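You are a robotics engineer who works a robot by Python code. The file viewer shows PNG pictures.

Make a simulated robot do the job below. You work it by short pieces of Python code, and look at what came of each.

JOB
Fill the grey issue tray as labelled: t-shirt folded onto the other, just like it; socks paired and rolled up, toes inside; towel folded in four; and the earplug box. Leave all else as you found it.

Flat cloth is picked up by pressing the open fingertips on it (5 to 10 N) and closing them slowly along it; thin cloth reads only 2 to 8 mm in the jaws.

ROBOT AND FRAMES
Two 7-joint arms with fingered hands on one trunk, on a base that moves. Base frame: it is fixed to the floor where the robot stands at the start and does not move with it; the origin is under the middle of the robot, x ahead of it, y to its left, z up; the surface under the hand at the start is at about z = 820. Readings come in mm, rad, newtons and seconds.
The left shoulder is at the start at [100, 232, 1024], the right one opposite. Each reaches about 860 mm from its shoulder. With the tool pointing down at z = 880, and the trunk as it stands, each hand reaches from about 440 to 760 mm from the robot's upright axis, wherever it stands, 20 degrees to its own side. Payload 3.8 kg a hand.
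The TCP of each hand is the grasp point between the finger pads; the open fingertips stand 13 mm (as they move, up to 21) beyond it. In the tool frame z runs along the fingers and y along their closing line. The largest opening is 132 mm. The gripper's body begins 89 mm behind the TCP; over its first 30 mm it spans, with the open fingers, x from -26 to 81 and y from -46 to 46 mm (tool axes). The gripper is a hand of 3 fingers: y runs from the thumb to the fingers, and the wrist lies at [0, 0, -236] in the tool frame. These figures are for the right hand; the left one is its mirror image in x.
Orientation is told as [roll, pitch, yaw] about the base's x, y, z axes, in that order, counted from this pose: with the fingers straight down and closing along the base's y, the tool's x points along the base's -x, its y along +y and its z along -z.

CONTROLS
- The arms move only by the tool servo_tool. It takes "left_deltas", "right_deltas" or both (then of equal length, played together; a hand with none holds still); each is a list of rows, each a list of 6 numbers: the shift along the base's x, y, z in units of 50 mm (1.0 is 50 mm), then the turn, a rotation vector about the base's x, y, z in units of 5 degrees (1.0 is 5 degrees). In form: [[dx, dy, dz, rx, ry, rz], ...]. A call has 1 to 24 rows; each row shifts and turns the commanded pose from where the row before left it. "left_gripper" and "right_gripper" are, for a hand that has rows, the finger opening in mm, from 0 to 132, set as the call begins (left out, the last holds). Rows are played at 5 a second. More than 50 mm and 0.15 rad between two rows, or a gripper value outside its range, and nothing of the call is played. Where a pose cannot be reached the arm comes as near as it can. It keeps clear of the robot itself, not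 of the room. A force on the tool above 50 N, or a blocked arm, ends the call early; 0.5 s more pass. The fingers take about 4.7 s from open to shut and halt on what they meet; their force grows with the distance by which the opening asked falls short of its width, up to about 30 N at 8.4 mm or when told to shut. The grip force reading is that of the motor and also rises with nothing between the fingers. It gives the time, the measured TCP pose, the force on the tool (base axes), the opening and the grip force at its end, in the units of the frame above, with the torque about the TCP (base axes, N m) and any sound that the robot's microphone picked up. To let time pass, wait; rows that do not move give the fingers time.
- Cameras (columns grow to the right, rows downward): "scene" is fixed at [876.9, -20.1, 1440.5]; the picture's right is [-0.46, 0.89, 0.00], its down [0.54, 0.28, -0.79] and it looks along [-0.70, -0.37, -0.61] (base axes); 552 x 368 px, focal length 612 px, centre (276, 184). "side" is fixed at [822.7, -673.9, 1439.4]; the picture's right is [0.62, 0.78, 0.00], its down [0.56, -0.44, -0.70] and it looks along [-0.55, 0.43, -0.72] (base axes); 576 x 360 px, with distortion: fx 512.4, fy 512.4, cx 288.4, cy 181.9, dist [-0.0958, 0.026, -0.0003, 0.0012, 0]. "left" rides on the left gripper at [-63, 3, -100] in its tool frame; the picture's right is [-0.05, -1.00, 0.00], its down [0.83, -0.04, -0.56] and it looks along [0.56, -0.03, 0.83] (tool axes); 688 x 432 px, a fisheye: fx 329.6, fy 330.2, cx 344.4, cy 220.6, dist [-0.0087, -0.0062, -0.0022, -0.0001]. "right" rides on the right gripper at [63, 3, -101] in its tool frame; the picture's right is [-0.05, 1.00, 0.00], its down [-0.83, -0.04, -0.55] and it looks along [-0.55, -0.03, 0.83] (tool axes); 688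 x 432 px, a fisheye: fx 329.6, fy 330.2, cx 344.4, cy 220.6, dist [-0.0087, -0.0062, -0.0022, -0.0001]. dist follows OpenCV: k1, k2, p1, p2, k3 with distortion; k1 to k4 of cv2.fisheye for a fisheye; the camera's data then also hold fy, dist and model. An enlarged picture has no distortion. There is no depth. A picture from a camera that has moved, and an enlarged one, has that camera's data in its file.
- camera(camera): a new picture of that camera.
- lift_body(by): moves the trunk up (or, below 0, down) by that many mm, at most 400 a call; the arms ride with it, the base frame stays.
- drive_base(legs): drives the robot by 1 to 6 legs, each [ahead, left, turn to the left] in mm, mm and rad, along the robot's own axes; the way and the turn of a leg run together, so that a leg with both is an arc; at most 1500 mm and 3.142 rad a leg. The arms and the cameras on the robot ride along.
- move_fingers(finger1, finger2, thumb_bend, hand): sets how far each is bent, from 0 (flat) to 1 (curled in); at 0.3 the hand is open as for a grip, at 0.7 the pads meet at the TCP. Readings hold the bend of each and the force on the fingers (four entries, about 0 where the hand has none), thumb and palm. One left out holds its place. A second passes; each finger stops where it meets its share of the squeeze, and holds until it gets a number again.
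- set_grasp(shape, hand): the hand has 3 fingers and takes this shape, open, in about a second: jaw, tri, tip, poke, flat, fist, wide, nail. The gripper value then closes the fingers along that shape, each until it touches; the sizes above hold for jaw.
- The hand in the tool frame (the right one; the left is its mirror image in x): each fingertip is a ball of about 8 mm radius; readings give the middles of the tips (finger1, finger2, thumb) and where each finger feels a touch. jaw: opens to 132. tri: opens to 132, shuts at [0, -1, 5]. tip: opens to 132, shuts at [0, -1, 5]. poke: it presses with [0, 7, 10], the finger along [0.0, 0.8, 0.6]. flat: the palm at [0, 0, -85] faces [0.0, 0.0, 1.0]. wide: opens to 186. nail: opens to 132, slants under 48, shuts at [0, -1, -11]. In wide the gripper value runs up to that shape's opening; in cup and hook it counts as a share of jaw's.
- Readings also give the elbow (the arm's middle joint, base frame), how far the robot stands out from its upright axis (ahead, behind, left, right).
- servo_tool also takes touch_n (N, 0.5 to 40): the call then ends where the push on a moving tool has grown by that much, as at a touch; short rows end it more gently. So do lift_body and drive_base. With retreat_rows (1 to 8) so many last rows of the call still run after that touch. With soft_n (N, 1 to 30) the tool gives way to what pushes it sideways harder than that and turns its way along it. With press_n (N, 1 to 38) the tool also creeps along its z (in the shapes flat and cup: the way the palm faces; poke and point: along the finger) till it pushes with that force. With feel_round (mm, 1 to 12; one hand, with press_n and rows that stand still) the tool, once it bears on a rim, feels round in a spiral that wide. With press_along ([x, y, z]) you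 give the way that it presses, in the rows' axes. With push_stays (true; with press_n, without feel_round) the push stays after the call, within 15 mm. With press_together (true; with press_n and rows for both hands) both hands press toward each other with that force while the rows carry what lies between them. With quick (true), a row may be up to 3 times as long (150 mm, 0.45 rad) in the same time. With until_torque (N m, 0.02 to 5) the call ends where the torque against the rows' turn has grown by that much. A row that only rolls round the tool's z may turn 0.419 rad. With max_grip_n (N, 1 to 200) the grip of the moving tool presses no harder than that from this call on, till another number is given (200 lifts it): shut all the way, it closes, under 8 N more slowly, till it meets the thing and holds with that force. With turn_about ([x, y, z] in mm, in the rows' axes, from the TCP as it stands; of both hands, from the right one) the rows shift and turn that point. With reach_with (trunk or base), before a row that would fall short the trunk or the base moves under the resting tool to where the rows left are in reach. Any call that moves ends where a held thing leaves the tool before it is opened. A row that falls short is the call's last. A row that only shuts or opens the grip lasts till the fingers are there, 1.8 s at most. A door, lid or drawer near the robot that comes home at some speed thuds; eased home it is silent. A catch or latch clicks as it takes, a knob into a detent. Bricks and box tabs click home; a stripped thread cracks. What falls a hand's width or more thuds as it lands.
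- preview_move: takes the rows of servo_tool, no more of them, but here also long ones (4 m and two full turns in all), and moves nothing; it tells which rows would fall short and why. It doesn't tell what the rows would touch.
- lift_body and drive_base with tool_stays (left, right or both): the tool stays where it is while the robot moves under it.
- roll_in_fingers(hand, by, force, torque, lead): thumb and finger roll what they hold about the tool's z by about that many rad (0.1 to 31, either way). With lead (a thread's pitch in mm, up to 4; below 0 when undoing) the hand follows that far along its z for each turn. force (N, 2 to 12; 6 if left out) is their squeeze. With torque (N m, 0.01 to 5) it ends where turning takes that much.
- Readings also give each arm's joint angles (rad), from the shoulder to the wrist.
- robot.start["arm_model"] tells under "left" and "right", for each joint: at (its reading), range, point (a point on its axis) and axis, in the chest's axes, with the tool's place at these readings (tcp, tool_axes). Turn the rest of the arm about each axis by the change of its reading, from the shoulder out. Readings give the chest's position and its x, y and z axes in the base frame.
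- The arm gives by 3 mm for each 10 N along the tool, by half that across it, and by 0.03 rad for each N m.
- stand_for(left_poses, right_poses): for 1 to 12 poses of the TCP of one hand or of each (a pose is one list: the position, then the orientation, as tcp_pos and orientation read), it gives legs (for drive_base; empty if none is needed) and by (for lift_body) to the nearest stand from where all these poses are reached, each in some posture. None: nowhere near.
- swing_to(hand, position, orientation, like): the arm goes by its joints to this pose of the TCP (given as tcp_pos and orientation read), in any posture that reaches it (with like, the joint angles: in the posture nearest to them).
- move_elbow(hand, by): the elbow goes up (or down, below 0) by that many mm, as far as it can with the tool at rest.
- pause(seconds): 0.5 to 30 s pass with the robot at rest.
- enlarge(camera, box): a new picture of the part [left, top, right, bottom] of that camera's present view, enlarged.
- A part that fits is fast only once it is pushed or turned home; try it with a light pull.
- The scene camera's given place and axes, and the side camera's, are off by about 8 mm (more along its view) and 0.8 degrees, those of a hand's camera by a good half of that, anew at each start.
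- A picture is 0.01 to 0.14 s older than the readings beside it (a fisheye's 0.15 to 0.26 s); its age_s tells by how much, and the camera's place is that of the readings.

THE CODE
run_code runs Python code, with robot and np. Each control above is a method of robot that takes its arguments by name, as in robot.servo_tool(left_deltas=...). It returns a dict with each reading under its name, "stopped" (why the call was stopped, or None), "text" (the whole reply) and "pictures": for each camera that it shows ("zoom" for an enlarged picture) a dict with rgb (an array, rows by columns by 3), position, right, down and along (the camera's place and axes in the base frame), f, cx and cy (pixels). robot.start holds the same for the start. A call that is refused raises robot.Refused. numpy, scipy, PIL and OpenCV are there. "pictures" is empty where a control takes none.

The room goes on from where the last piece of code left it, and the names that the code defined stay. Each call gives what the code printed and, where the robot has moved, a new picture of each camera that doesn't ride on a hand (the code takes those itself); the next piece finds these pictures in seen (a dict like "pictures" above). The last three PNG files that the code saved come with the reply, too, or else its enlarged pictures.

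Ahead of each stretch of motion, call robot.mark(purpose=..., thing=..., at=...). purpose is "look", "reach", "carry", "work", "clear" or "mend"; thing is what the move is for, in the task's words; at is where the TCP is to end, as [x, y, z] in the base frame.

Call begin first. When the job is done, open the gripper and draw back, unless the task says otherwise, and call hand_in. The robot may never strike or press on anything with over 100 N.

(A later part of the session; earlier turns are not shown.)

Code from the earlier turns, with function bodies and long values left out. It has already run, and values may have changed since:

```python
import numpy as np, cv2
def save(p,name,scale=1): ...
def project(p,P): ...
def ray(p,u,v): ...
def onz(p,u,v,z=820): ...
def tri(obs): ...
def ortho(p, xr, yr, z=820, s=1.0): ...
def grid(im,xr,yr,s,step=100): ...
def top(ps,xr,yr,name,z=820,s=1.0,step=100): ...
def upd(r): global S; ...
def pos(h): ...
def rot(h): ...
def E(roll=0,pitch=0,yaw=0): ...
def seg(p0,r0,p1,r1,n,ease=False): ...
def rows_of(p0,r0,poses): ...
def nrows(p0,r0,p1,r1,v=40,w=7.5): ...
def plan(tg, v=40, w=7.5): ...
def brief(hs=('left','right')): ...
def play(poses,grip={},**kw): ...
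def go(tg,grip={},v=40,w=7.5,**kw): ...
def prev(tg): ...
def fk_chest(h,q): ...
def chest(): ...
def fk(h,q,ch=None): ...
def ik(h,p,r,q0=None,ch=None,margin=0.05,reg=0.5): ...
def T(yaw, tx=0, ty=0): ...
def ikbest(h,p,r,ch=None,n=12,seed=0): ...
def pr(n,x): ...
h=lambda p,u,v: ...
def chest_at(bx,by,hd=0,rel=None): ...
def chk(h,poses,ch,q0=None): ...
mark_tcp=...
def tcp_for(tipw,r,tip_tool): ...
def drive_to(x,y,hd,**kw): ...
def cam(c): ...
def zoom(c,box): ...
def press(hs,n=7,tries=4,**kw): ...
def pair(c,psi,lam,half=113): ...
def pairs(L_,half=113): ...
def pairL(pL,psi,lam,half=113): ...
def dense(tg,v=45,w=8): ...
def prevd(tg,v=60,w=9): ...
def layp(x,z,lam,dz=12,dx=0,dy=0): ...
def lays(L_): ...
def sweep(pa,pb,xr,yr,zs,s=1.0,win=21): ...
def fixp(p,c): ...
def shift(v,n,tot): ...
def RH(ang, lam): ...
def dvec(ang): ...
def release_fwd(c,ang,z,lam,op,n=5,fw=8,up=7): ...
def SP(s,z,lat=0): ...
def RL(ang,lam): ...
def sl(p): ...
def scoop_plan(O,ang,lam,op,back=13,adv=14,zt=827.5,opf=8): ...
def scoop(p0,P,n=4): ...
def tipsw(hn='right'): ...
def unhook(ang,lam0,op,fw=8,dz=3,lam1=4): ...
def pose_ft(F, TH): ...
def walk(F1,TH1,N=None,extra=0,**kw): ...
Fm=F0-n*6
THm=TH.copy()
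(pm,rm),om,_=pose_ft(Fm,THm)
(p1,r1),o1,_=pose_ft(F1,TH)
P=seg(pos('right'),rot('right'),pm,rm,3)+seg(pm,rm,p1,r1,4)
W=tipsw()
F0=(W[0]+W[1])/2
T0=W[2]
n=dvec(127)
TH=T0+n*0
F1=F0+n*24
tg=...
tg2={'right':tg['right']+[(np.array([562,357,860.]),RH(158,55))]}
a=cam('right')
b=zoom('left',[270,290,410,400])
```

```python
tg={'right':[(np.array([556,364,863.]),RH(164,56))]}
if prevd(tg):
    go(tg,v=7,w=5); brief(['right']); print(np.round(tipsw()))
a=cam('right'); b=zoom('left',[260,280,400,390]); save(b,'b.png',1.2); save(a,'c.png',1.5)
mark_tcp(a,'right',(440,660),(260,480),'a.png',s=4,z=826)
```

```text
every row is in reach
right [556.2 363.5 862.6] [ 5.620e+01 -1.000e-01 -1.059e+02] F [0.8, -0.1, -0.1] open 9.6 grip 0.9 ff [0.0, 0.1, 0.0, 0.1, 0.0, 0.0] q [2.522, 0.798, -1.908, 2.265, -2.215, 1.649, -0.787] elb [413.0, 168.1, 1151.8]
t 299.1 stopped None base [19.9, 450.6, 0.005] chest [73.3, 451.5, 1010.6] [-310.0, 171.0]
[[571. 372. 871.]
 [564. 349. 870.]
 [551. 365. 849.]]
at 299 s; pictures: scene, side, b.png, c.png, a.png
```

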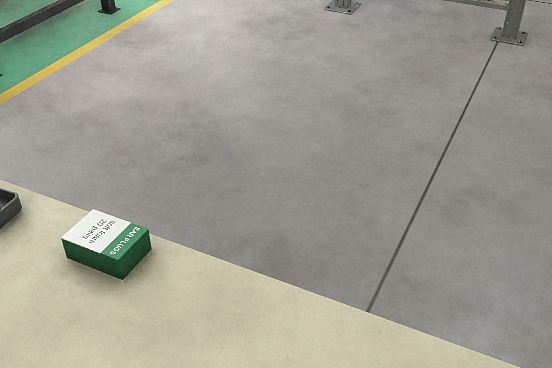

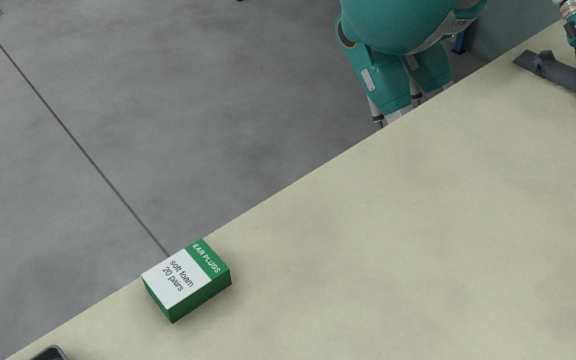

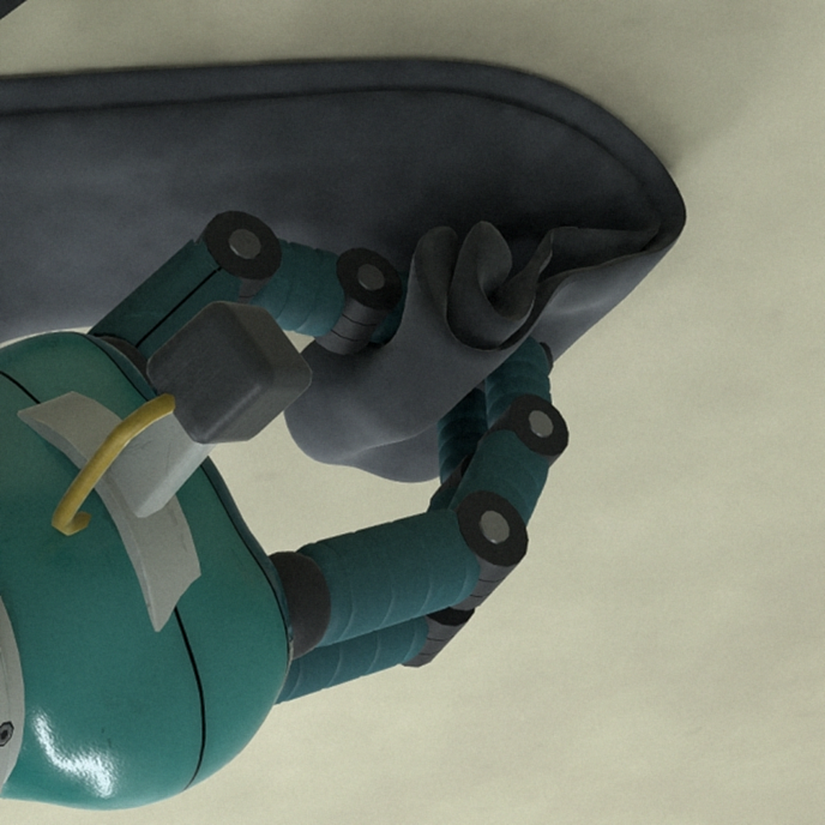

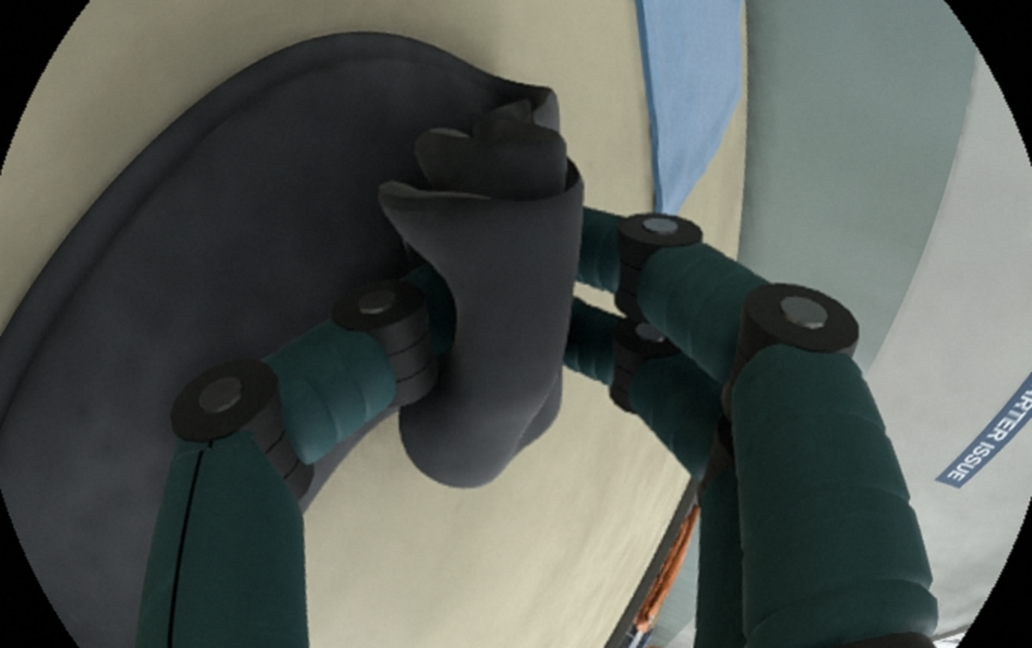

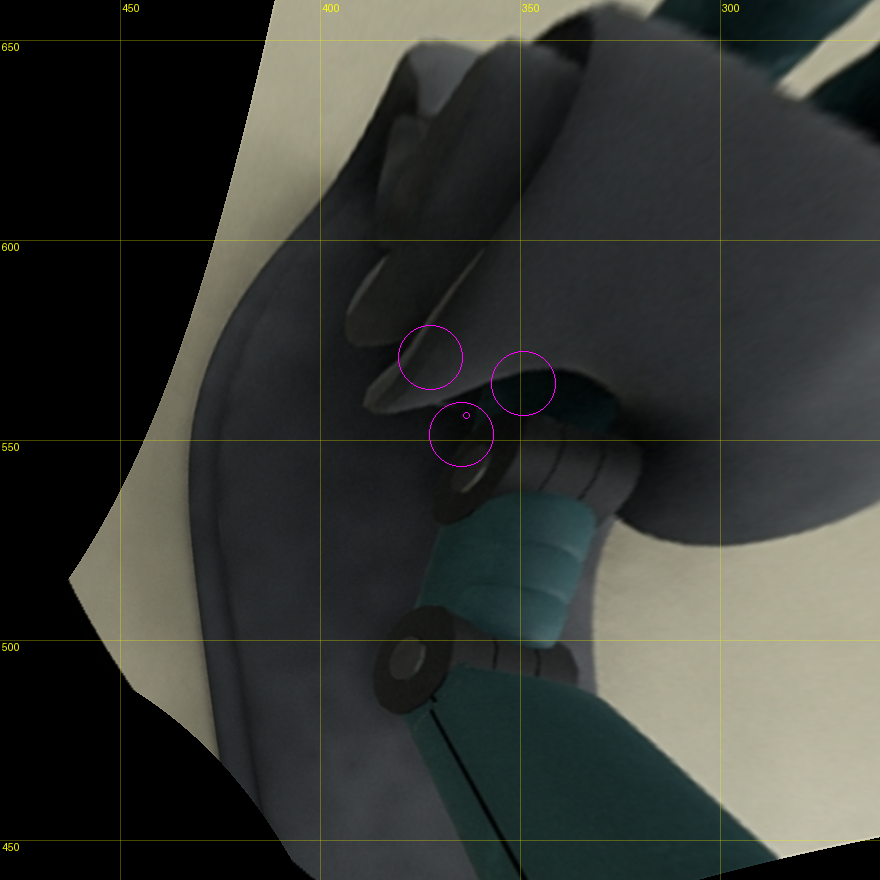

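```python
go({'right':[(np.array([545,373,860.]),RH(168,56))]},v=6,w=5)
P=unhook(168,56,52,fw=16,dz=1,lam1=4)
print([np.round(p[0]) for p in P])
play({'right':P+[P[-1]]},grip={'right':52}); brief(['right']); print(np.round(tipsw()))
a=cam('right'); b=zoom('left',[240,280,380,390]); save(b,'b.png',1.2); save(a,'c.png',1.5)
mark_tcp(a,'right',(420,640),(270,490),'a.png',s=4,z=840)
```

```text
[array([541., 375., 863.]), array([536., 376., 864.]), array([531., 377., 864.]), array([526., 378., 863.]), array([521., 379., 862.]), array([516., 380., 860.]), array([511., 381., 858.]), array([507., 382., 855.])]
right [507.7 381.7 855.6] [   3.9    0.2 -102.1] F [0.7, -0.1, 0.7] open 51.1 grip 0.1 ff [0.1, 0.0, 0.0, 0.0, 0.0, 0.0] q [2.445, 0.998, -1.662, 1.892, -1.295, 1.358, -1.571] elb [399.0, 103.9, 1142.9]
t 302.1 stopped None base [19.9, 450.6, 0.005] chest [73.4, 451.6, 1012.1] [-310.0, 171.0]
[[544. 386. 851.]
 [539. 363. 853.]
 [474. 389. 850.]]
at 302 s; pictures: scene, side, b.png, c.png, a.png
```

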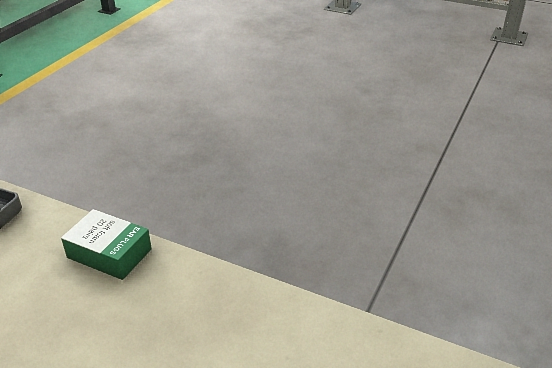

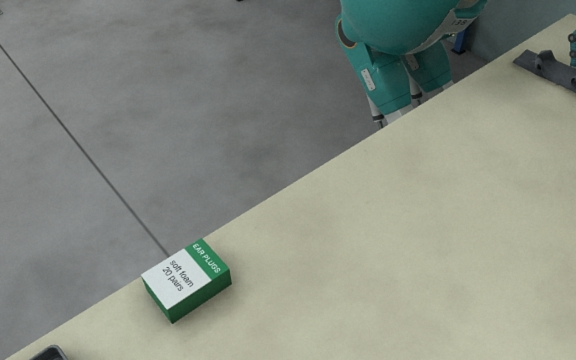

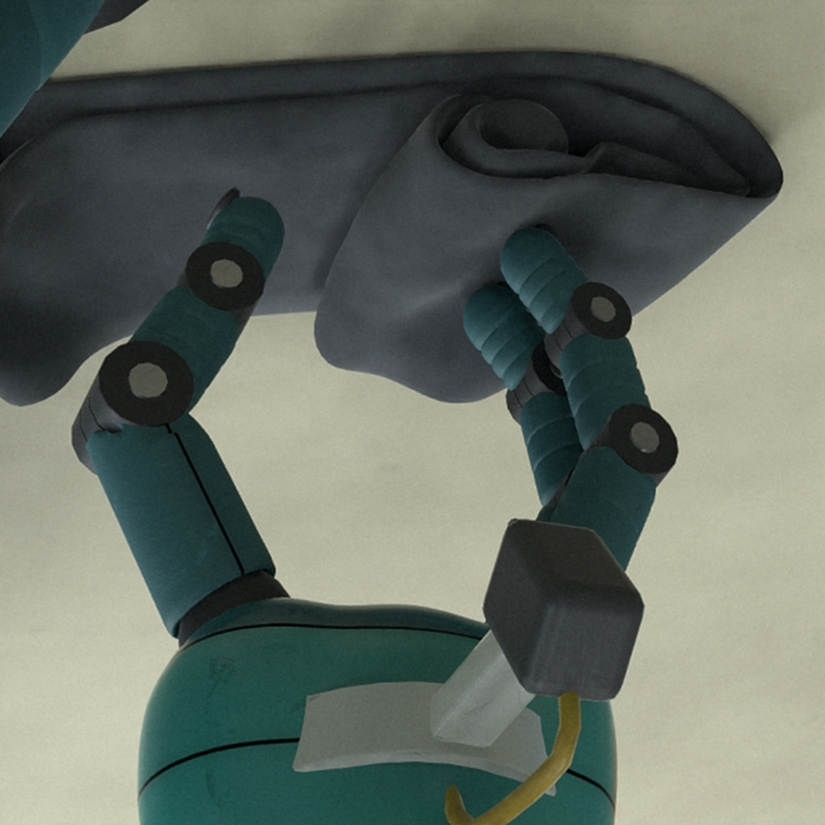

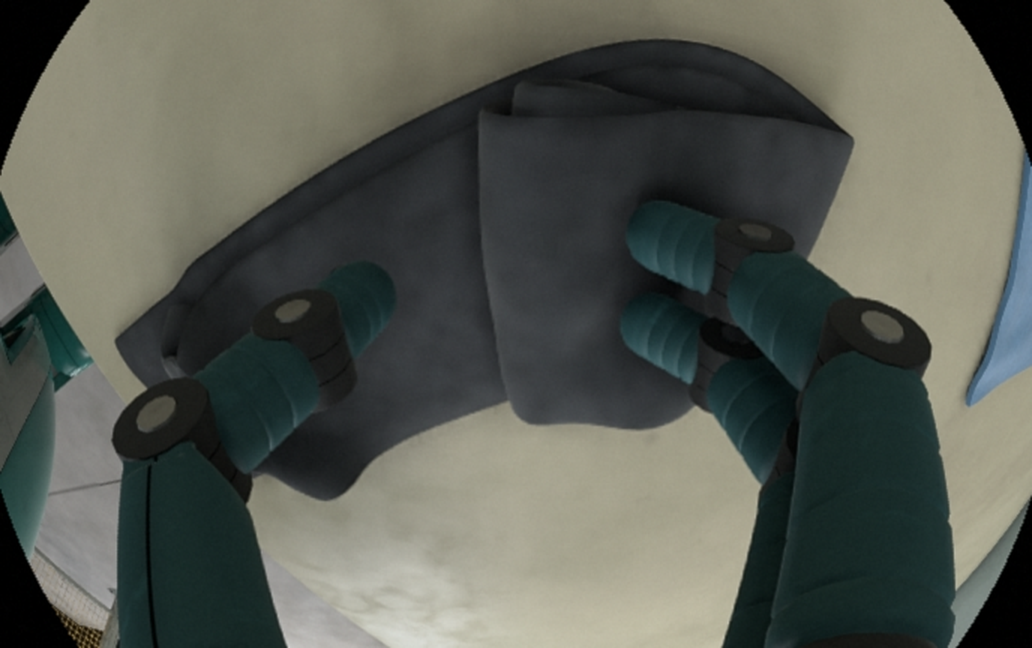

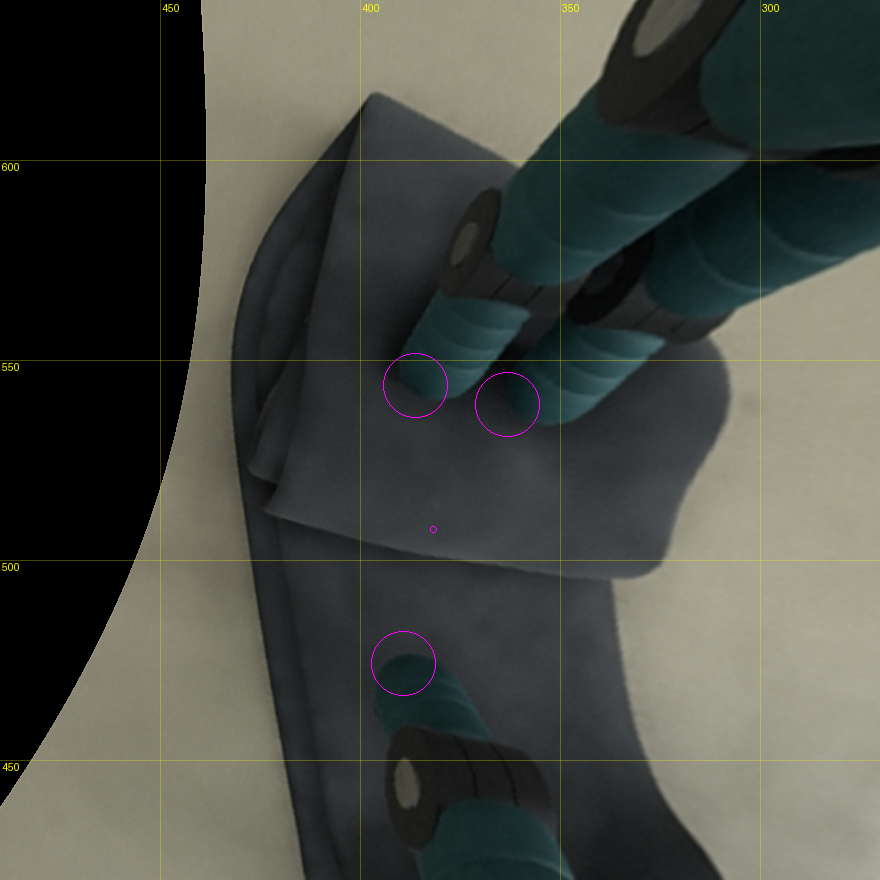

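```python
robot.mark(purpose='reach',thing='sock roll, for the next turn',at=[538,374,845])
n=dvec(172)
TH=np.array([508,378,851.]); F1=TH-n*58; F1[2]=835
(p1,r1),o1,l1=pose_ft(F1,TH); print(np.round(p1),o1,l1)
go({'right':[(pos('right')+[6,0,17],RH(169,0)),(p1+[-2,0,22],r1),(p1,r1)]},v=[9,12,8],w=6,grip={'right':float(o1)}); brief(['right']); print(np.round(tipsw()))
a=cam('right'); b=zoom('left',[240,280,380,390]); save(b,'b.png',1.2); save(a,'c.png',1.5)
```

```text
[539. 374. 848.] 43.16643582596531 -15.422161318738667
right [538.2 373.5 851.1] [-15.    0.1 -98. ] F [1.0, -0.5, 8.4] open 42.4 grip 0.0 ff [0.0, 0.0, 0.0, 0.0, 0.0, 0.1] q [2.306, 0.899, -1.593, 1.454, -1.04, 1.566, -1.993] elb [421.2, 126.0, 1103.0]
t 304.5 stopped None base [19.9, 450.5, 0.005] chest [72.9, 451.4, 1012.2] [-310.0, 171.0]
[[564. 381. 840.]
 [562. 358. 839.]
 [509. 377. 854.]]
at 305 s; pictures: scene, side, b.png, c.png
```

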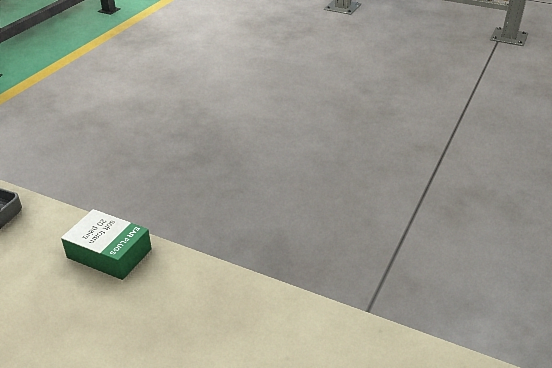

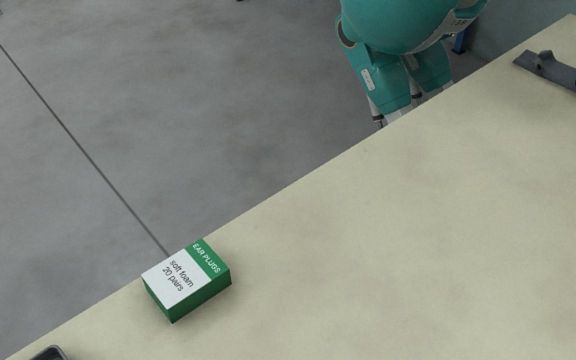

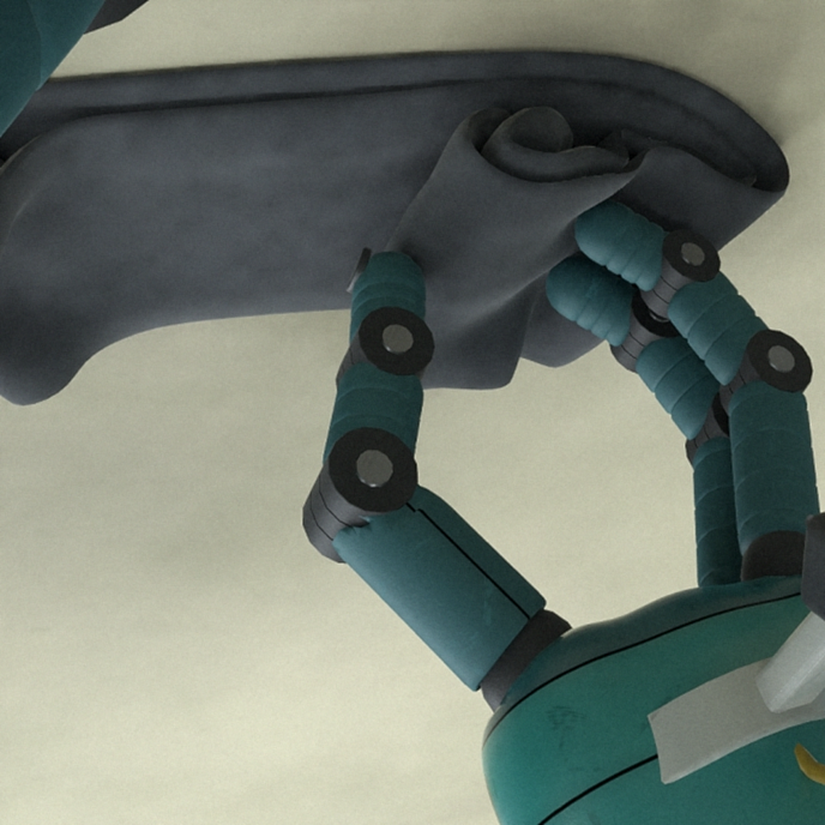

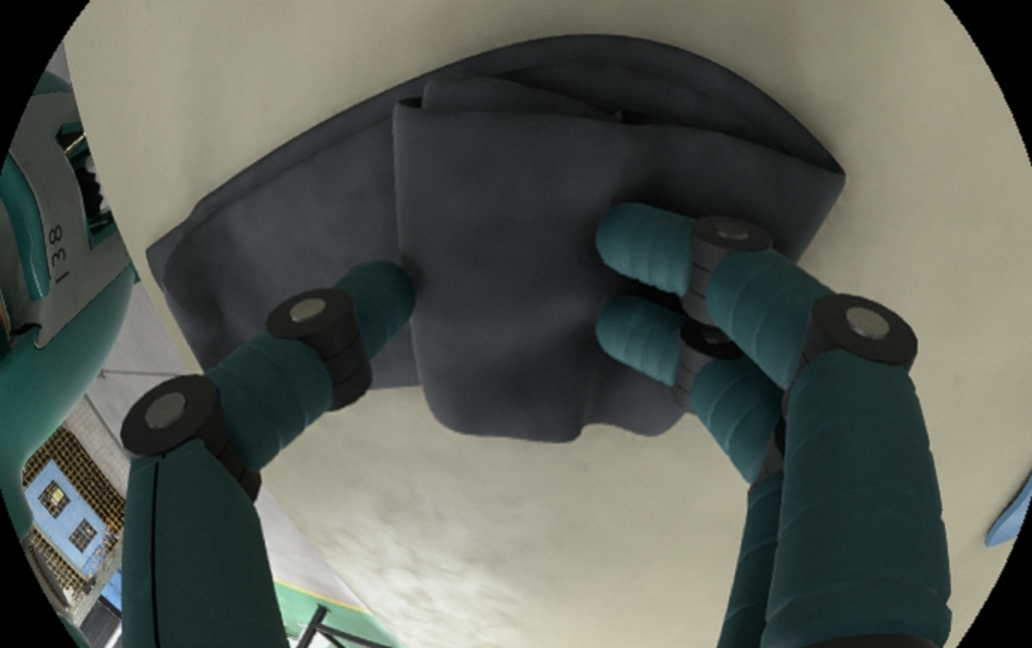

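```python
n=dvec(169)
TH=np.array([509,378,853.]); Fa=TH-n*64; Fa[2]=851
Fb=TH-n*78; Fb[2]=846; Fc=TH-n*78; Fc[2]=837; THc=TH.copy(); THc[2]=849
(pa,ra),_,_=pose_ft(Fa,TH+[0,0,3]); (pb,rb),_,_=pose_ft(Fb,TH); (pc,rc),oc,lc=pose_ft(Fc,THc)
P=seg(pos('right'),rot('right'),pa,ra,2)+seg(pa,ra,pb,rb,2)+seg(pb,rb,pc,rc,3)
play({'right':P},grip={'right':float(oc)}); brief(['right']); print(np.round(tipsw()))
a=cam('right'); b=zoom('left',[240,280,380,390]); save(b,'b.png',1.2); save(a,'c.png',1.5)
```

```text
right [549.5 370.4 846.7] [-8.500e+00 -1.000e-01 -1.011e+02] F [1.5, -1.0, 6.4] open 62.2 grip 0.1 ff [0.1, 0.1, 0.0, 0.0, 0.1, 0.0] q [2.347, 0.93, -1.637, 1.532, -1.114, 1.478, -1.902] elb [415.1, 118.9, 1112.9]
t 307.0 stopped None base [20.0, 450.5, 0.005] chest [73.3, 451.2, 1010.3] [-310.0, 171.0]
[[589. 374. 836.]
 [585. 352. 836.]
 [510. 378. 849.]]
at 307 s; pictures: scene, side, b.png, c.png
```

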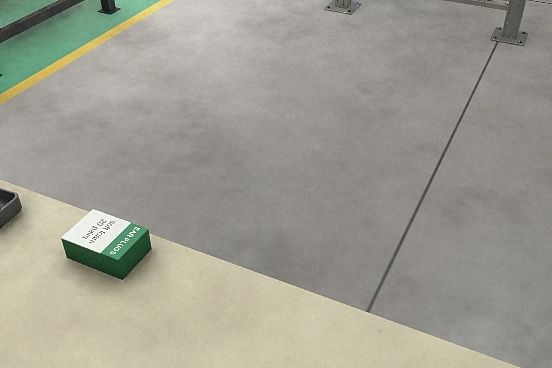

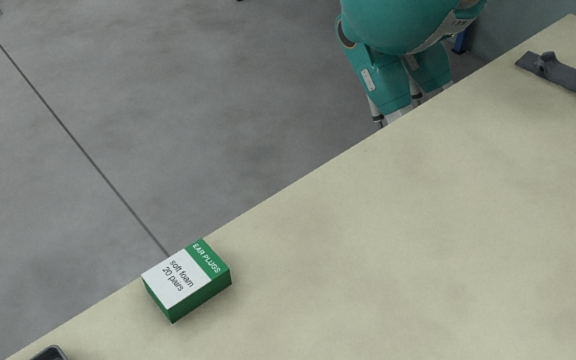

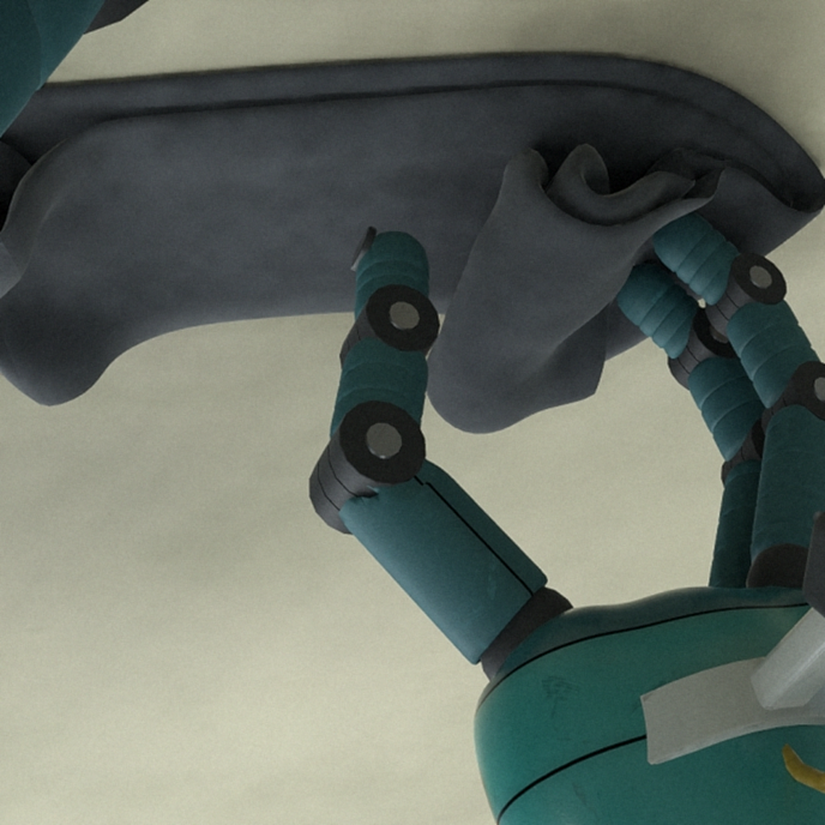

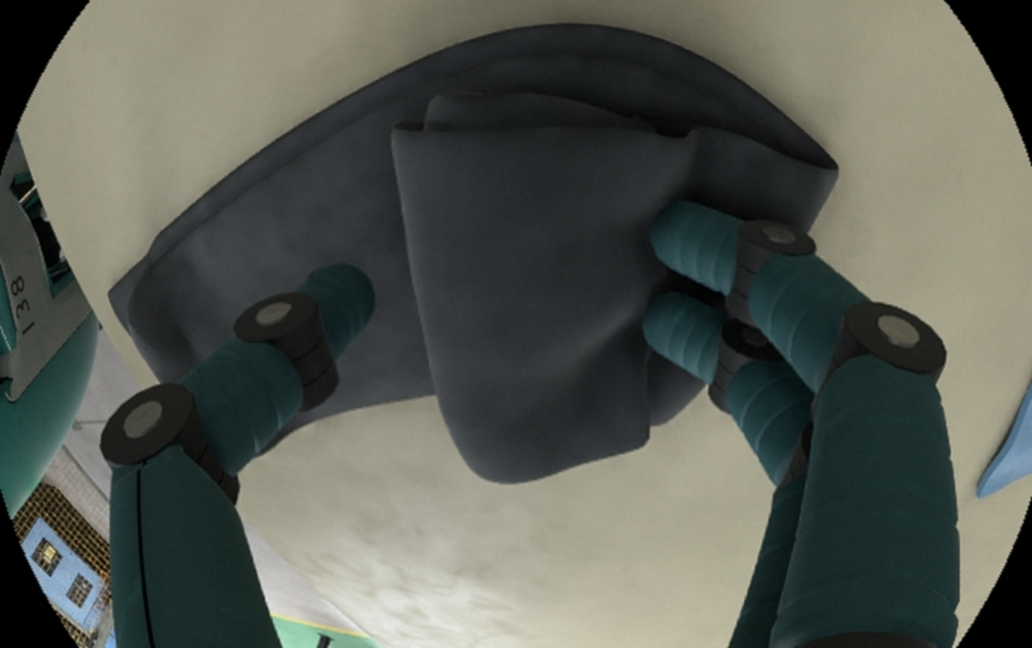

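```python
robot.mark(purpose='mend',thing='lift the fingers off the sock roll',at=[548,371,885])
p=pos('right').copy()
go({'right':[(p+[-7,1,14],None),(p+[-4,1,40],None)]},v=[6,12],grip={'right':66}); brief(['right']); print(np.round(tipsw()))
a=cam('right'); b=zoom('left',[250,280,390,390]); save(b,'b.png',1.2); save(a,'c.png',1.5)
mark_tcp(a,'right',(440,660),(270,490),'a.png',s=4,z=838)
```

```text
right [544.5 371.2 885. ] [  -8.9   -0.2 -101. ] F [-0.1, 0.0, 0.2] open 66.6 grip 0.0 ff [0.0, 0.1, 0.0, 0.1, 0.1, 0.0] q [2.396, 0.941, -1.599, 1.515, -1.072, 1.557, -1.897] elb [409.9, 119.0, 1127.9]
t 308.6 stopped None base [19.9, 450.6, 0.005] chest [73.5, 451.3, 1010.2] [-310.0, 171.0]
[[587. 375. 873.]
 [582. 351. 872.]
 [503. 379. 888.]]
at 309 s; pictures: scene, side, b.png, c.png, a.png
```

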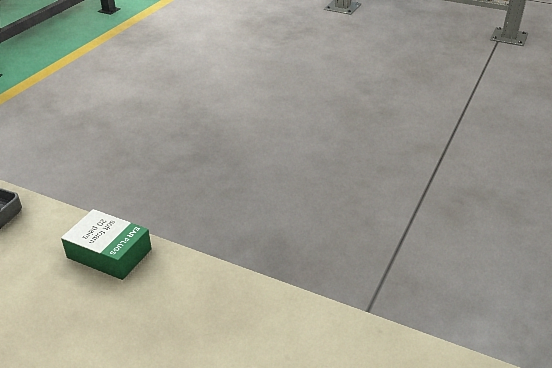

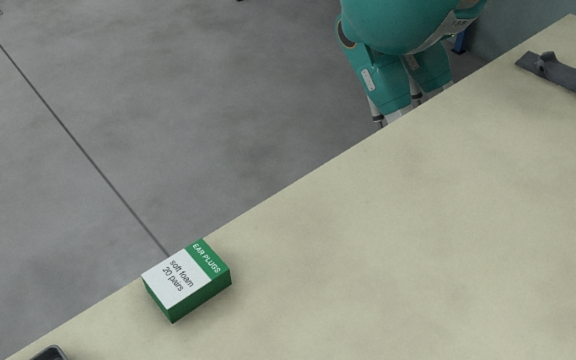

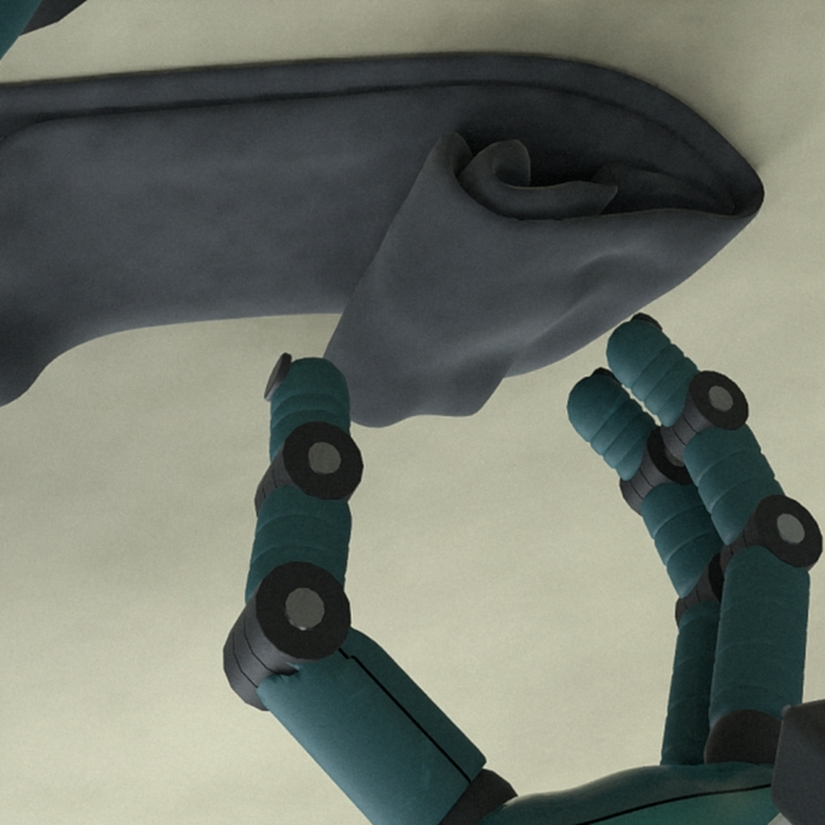

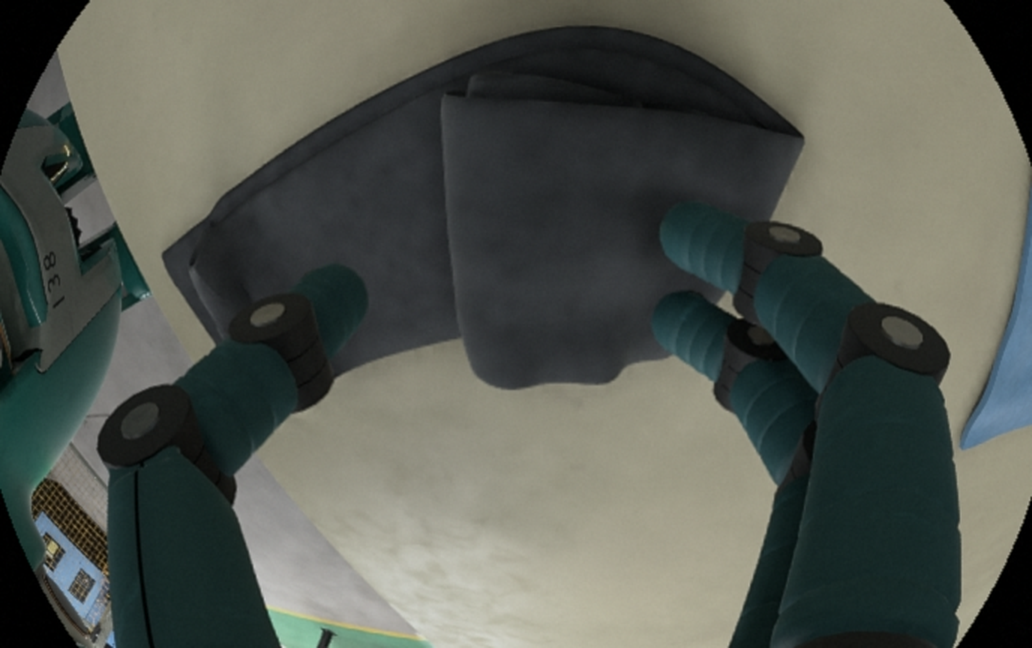

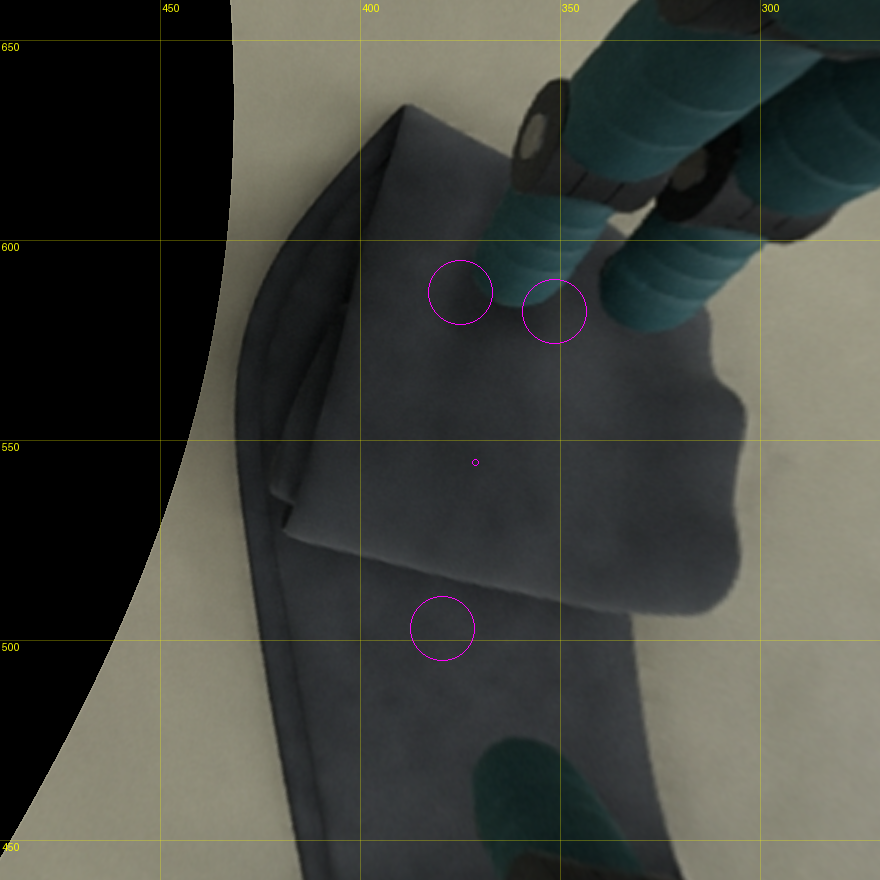

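```python
robot.mark(purpose='reach',thing='sock roll, for the next turn',at=[562,364,846])
n=dvec(168)
TH=np.array([521,373,851.]); F1=TH-n*86; F1[2]=834
(p1,r1),o1,l1=pose_ft(F1,TH); print(np.round(p1),o1,l1,np.round(F1))
go({'right':[(p1+[0,0,26],r1),(p1,r1)]},v=[10,8],w=6,grip={'right':float(o1)}); brief(['right']); print(np.round(tipsw()))
a=cam('right'); b=zoom('left',[250,280,390,390]); save(b,'b.png',1.2); save(a,'c.png',1.5)
```

```text
[564. 364. 847.] 70.66413177577249 -11.181754210196674 [605. 355. 834.]
right [565.  363.6 847.7] [-1.120e+01  1.000e-01 -1.021e+02] F [0.2, -0.4, 2.5] open 70.0 grip 0.1 ff [0.0, 0.1, 0.1, 0.0, 0.0, 0.0] q [2.323, 0.906, -1.634, 1.415, -1.077, 1.522, -1.976] elb [419.0, 124.9, 1107.0]
t 310.4 stopped None base [19.9, 450.5, 0.005] chest [73.3, 451.4, 1011.7] [-310.0, 171.0]
[[608. 367. 834.]
 [605. 343. 834.]
 [521. 373. 852.]]
at 310 s; pictures: scene, side, b.png, c.png
```

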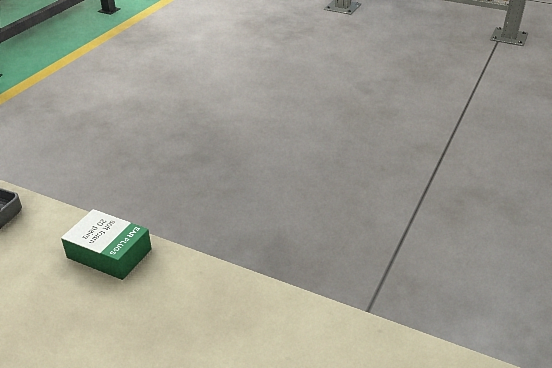

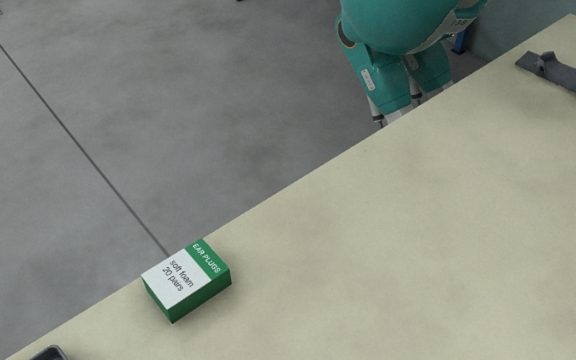

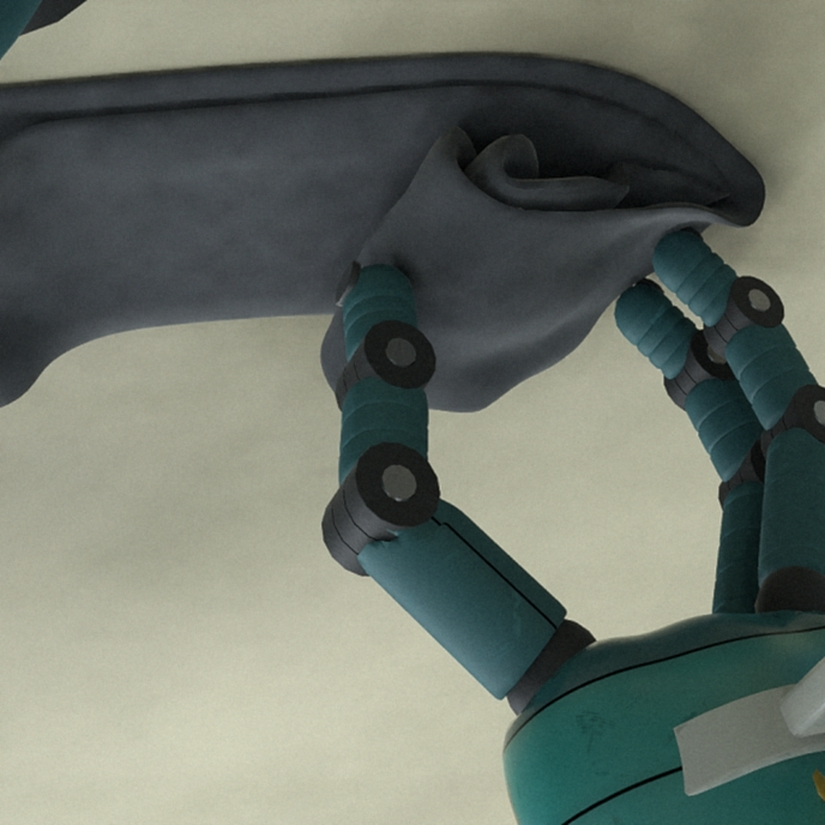

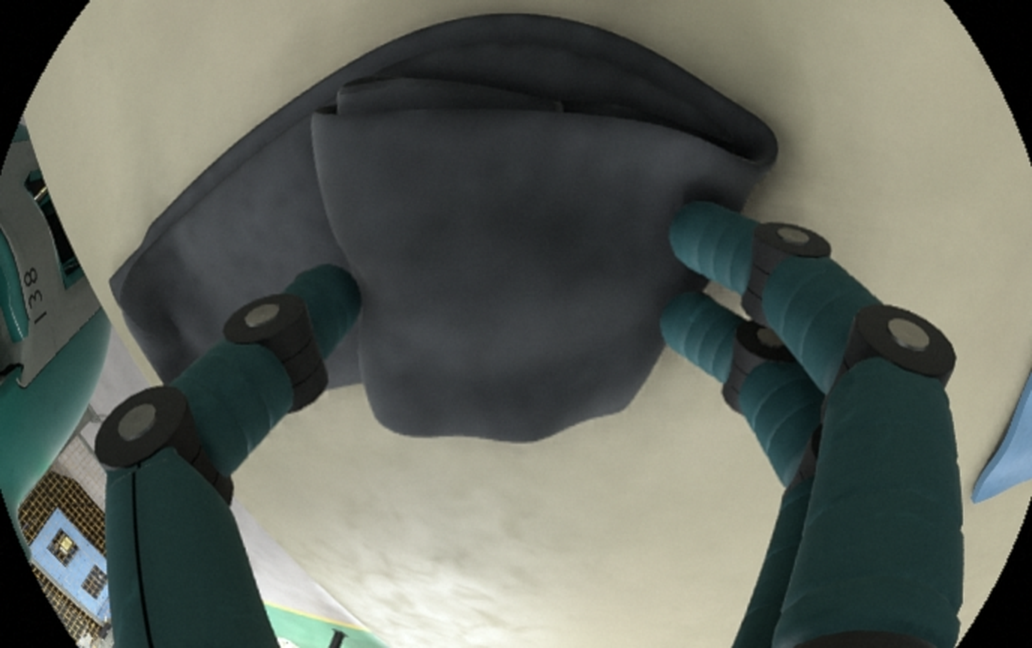

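```python
n=dvec(169)
TH=np.array([523,373,847.]); F1=TH-n*42; F1[2]=836
print(pose_ft(F1,TH)[1:])
walk(F1,TH,extra=1); brief(['right']); print(np.round(tipsw()))
a=cam('right'); b=zoom('left',[250,280,390,390]); save(b,'b.png',1.2); save(a,'c.png',1.5)
```

```text
(np.float64(26.416586692184822), np.float64(-14.676393137450013))
right [545.3 368.4 845.2] [-1.450e+01 -1.000e-01 -1.008e+02] F [0.3, -0.4, 0.7] open 18.4 grip 1.7 ff [0.1, 0.1, 0.1, 0.0, 0.0, 0.0] q [2.309, 0.908, -1.618, 1.447, -1.04, 1.541, -1.97] elb [420.0, 122.9, 1103.1]
t 312.6 stopped None base [19.9, 450.5, 0.005] chest [73.4, 451.4, 1011.7] [-310.0, 171.0]
[[562. 377. 836.]
 [557. 354. 836.]
 [529. 371. 847.]]
at 313 s; pictures: scene, side, b.png, c.png
```

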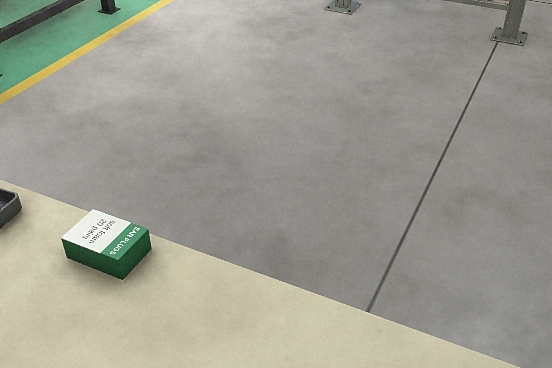

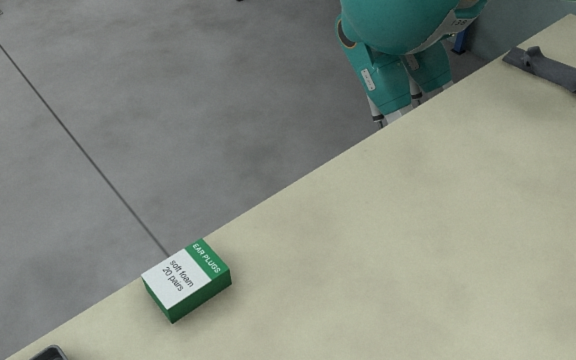

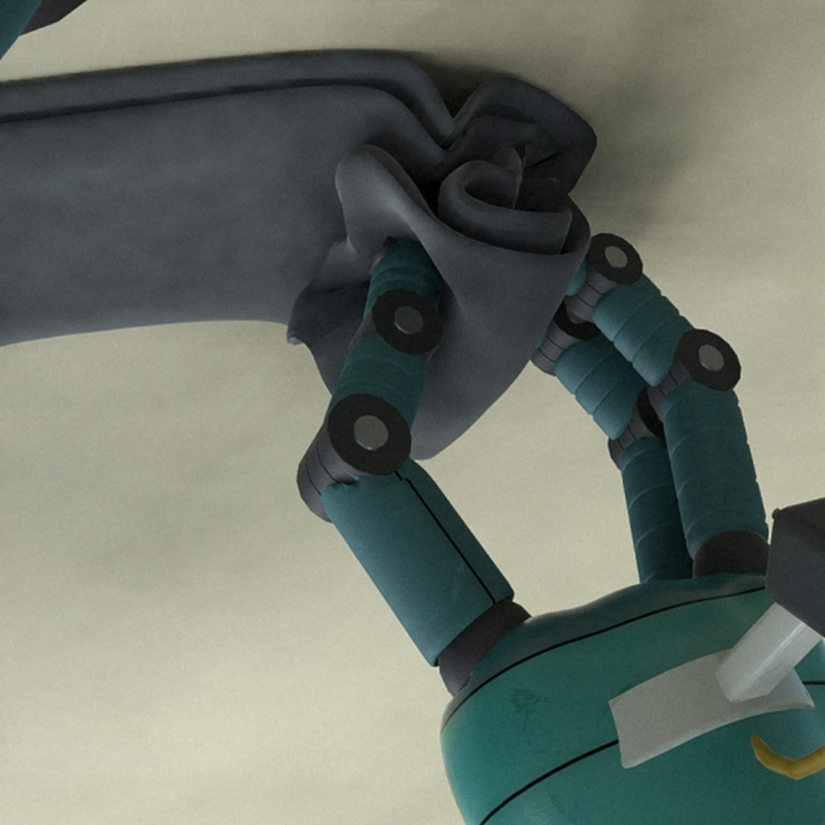

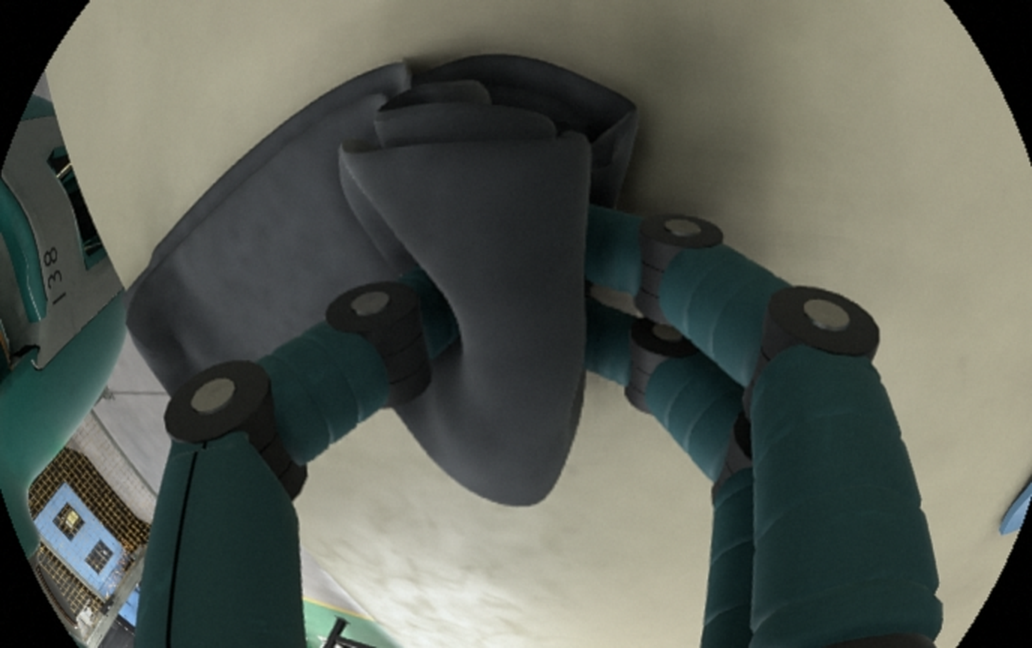

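```python
tg={'right':[(np.array([549,369,874.]),RH(171,2)),(np.array([562,371,888.]),RH(175,34)),(np.array([576,374,882.]),RH(179,53)),(np.array([592,376,868.]),RH(181,57))]}
if prevd(tg):
    robot.mark(purpose='work',thing='roll up the socks',at=[592,376,868])
    go(tg,v=9,w=6); brief(['right']); print(np.round(tipsw()))
a=cam('right'); b=zoom('left',[250,280,400,400]); save(b,'b.png',1.2); save(a,'c.png',1.5)
```

```text
every row is in reach
right [590.5 376.  867.6] [ 56.7   0.1 -89. ] F [0.7, 0.0, -0.3] open 15.1 grip 1.1 ff [0.1, 0.0, 0.1, 0.1, 0.0, 0.0] q [2.438, 0.981, -1.874, 2.281, -2.466, 1.41, -1.091] elb [404.0, 107.0, 1134.0]
t 316.4 stopped None base [19.9, 450.5, 0.005] chest [73.7, 451.1, 1010.9] [-310.0, 171.0]
[[604. 388. 878.]
 [604. 364. 879.]
 [585. 377. 852.]]
at 316 s; pictures: scene, side, b.png, c.png
```

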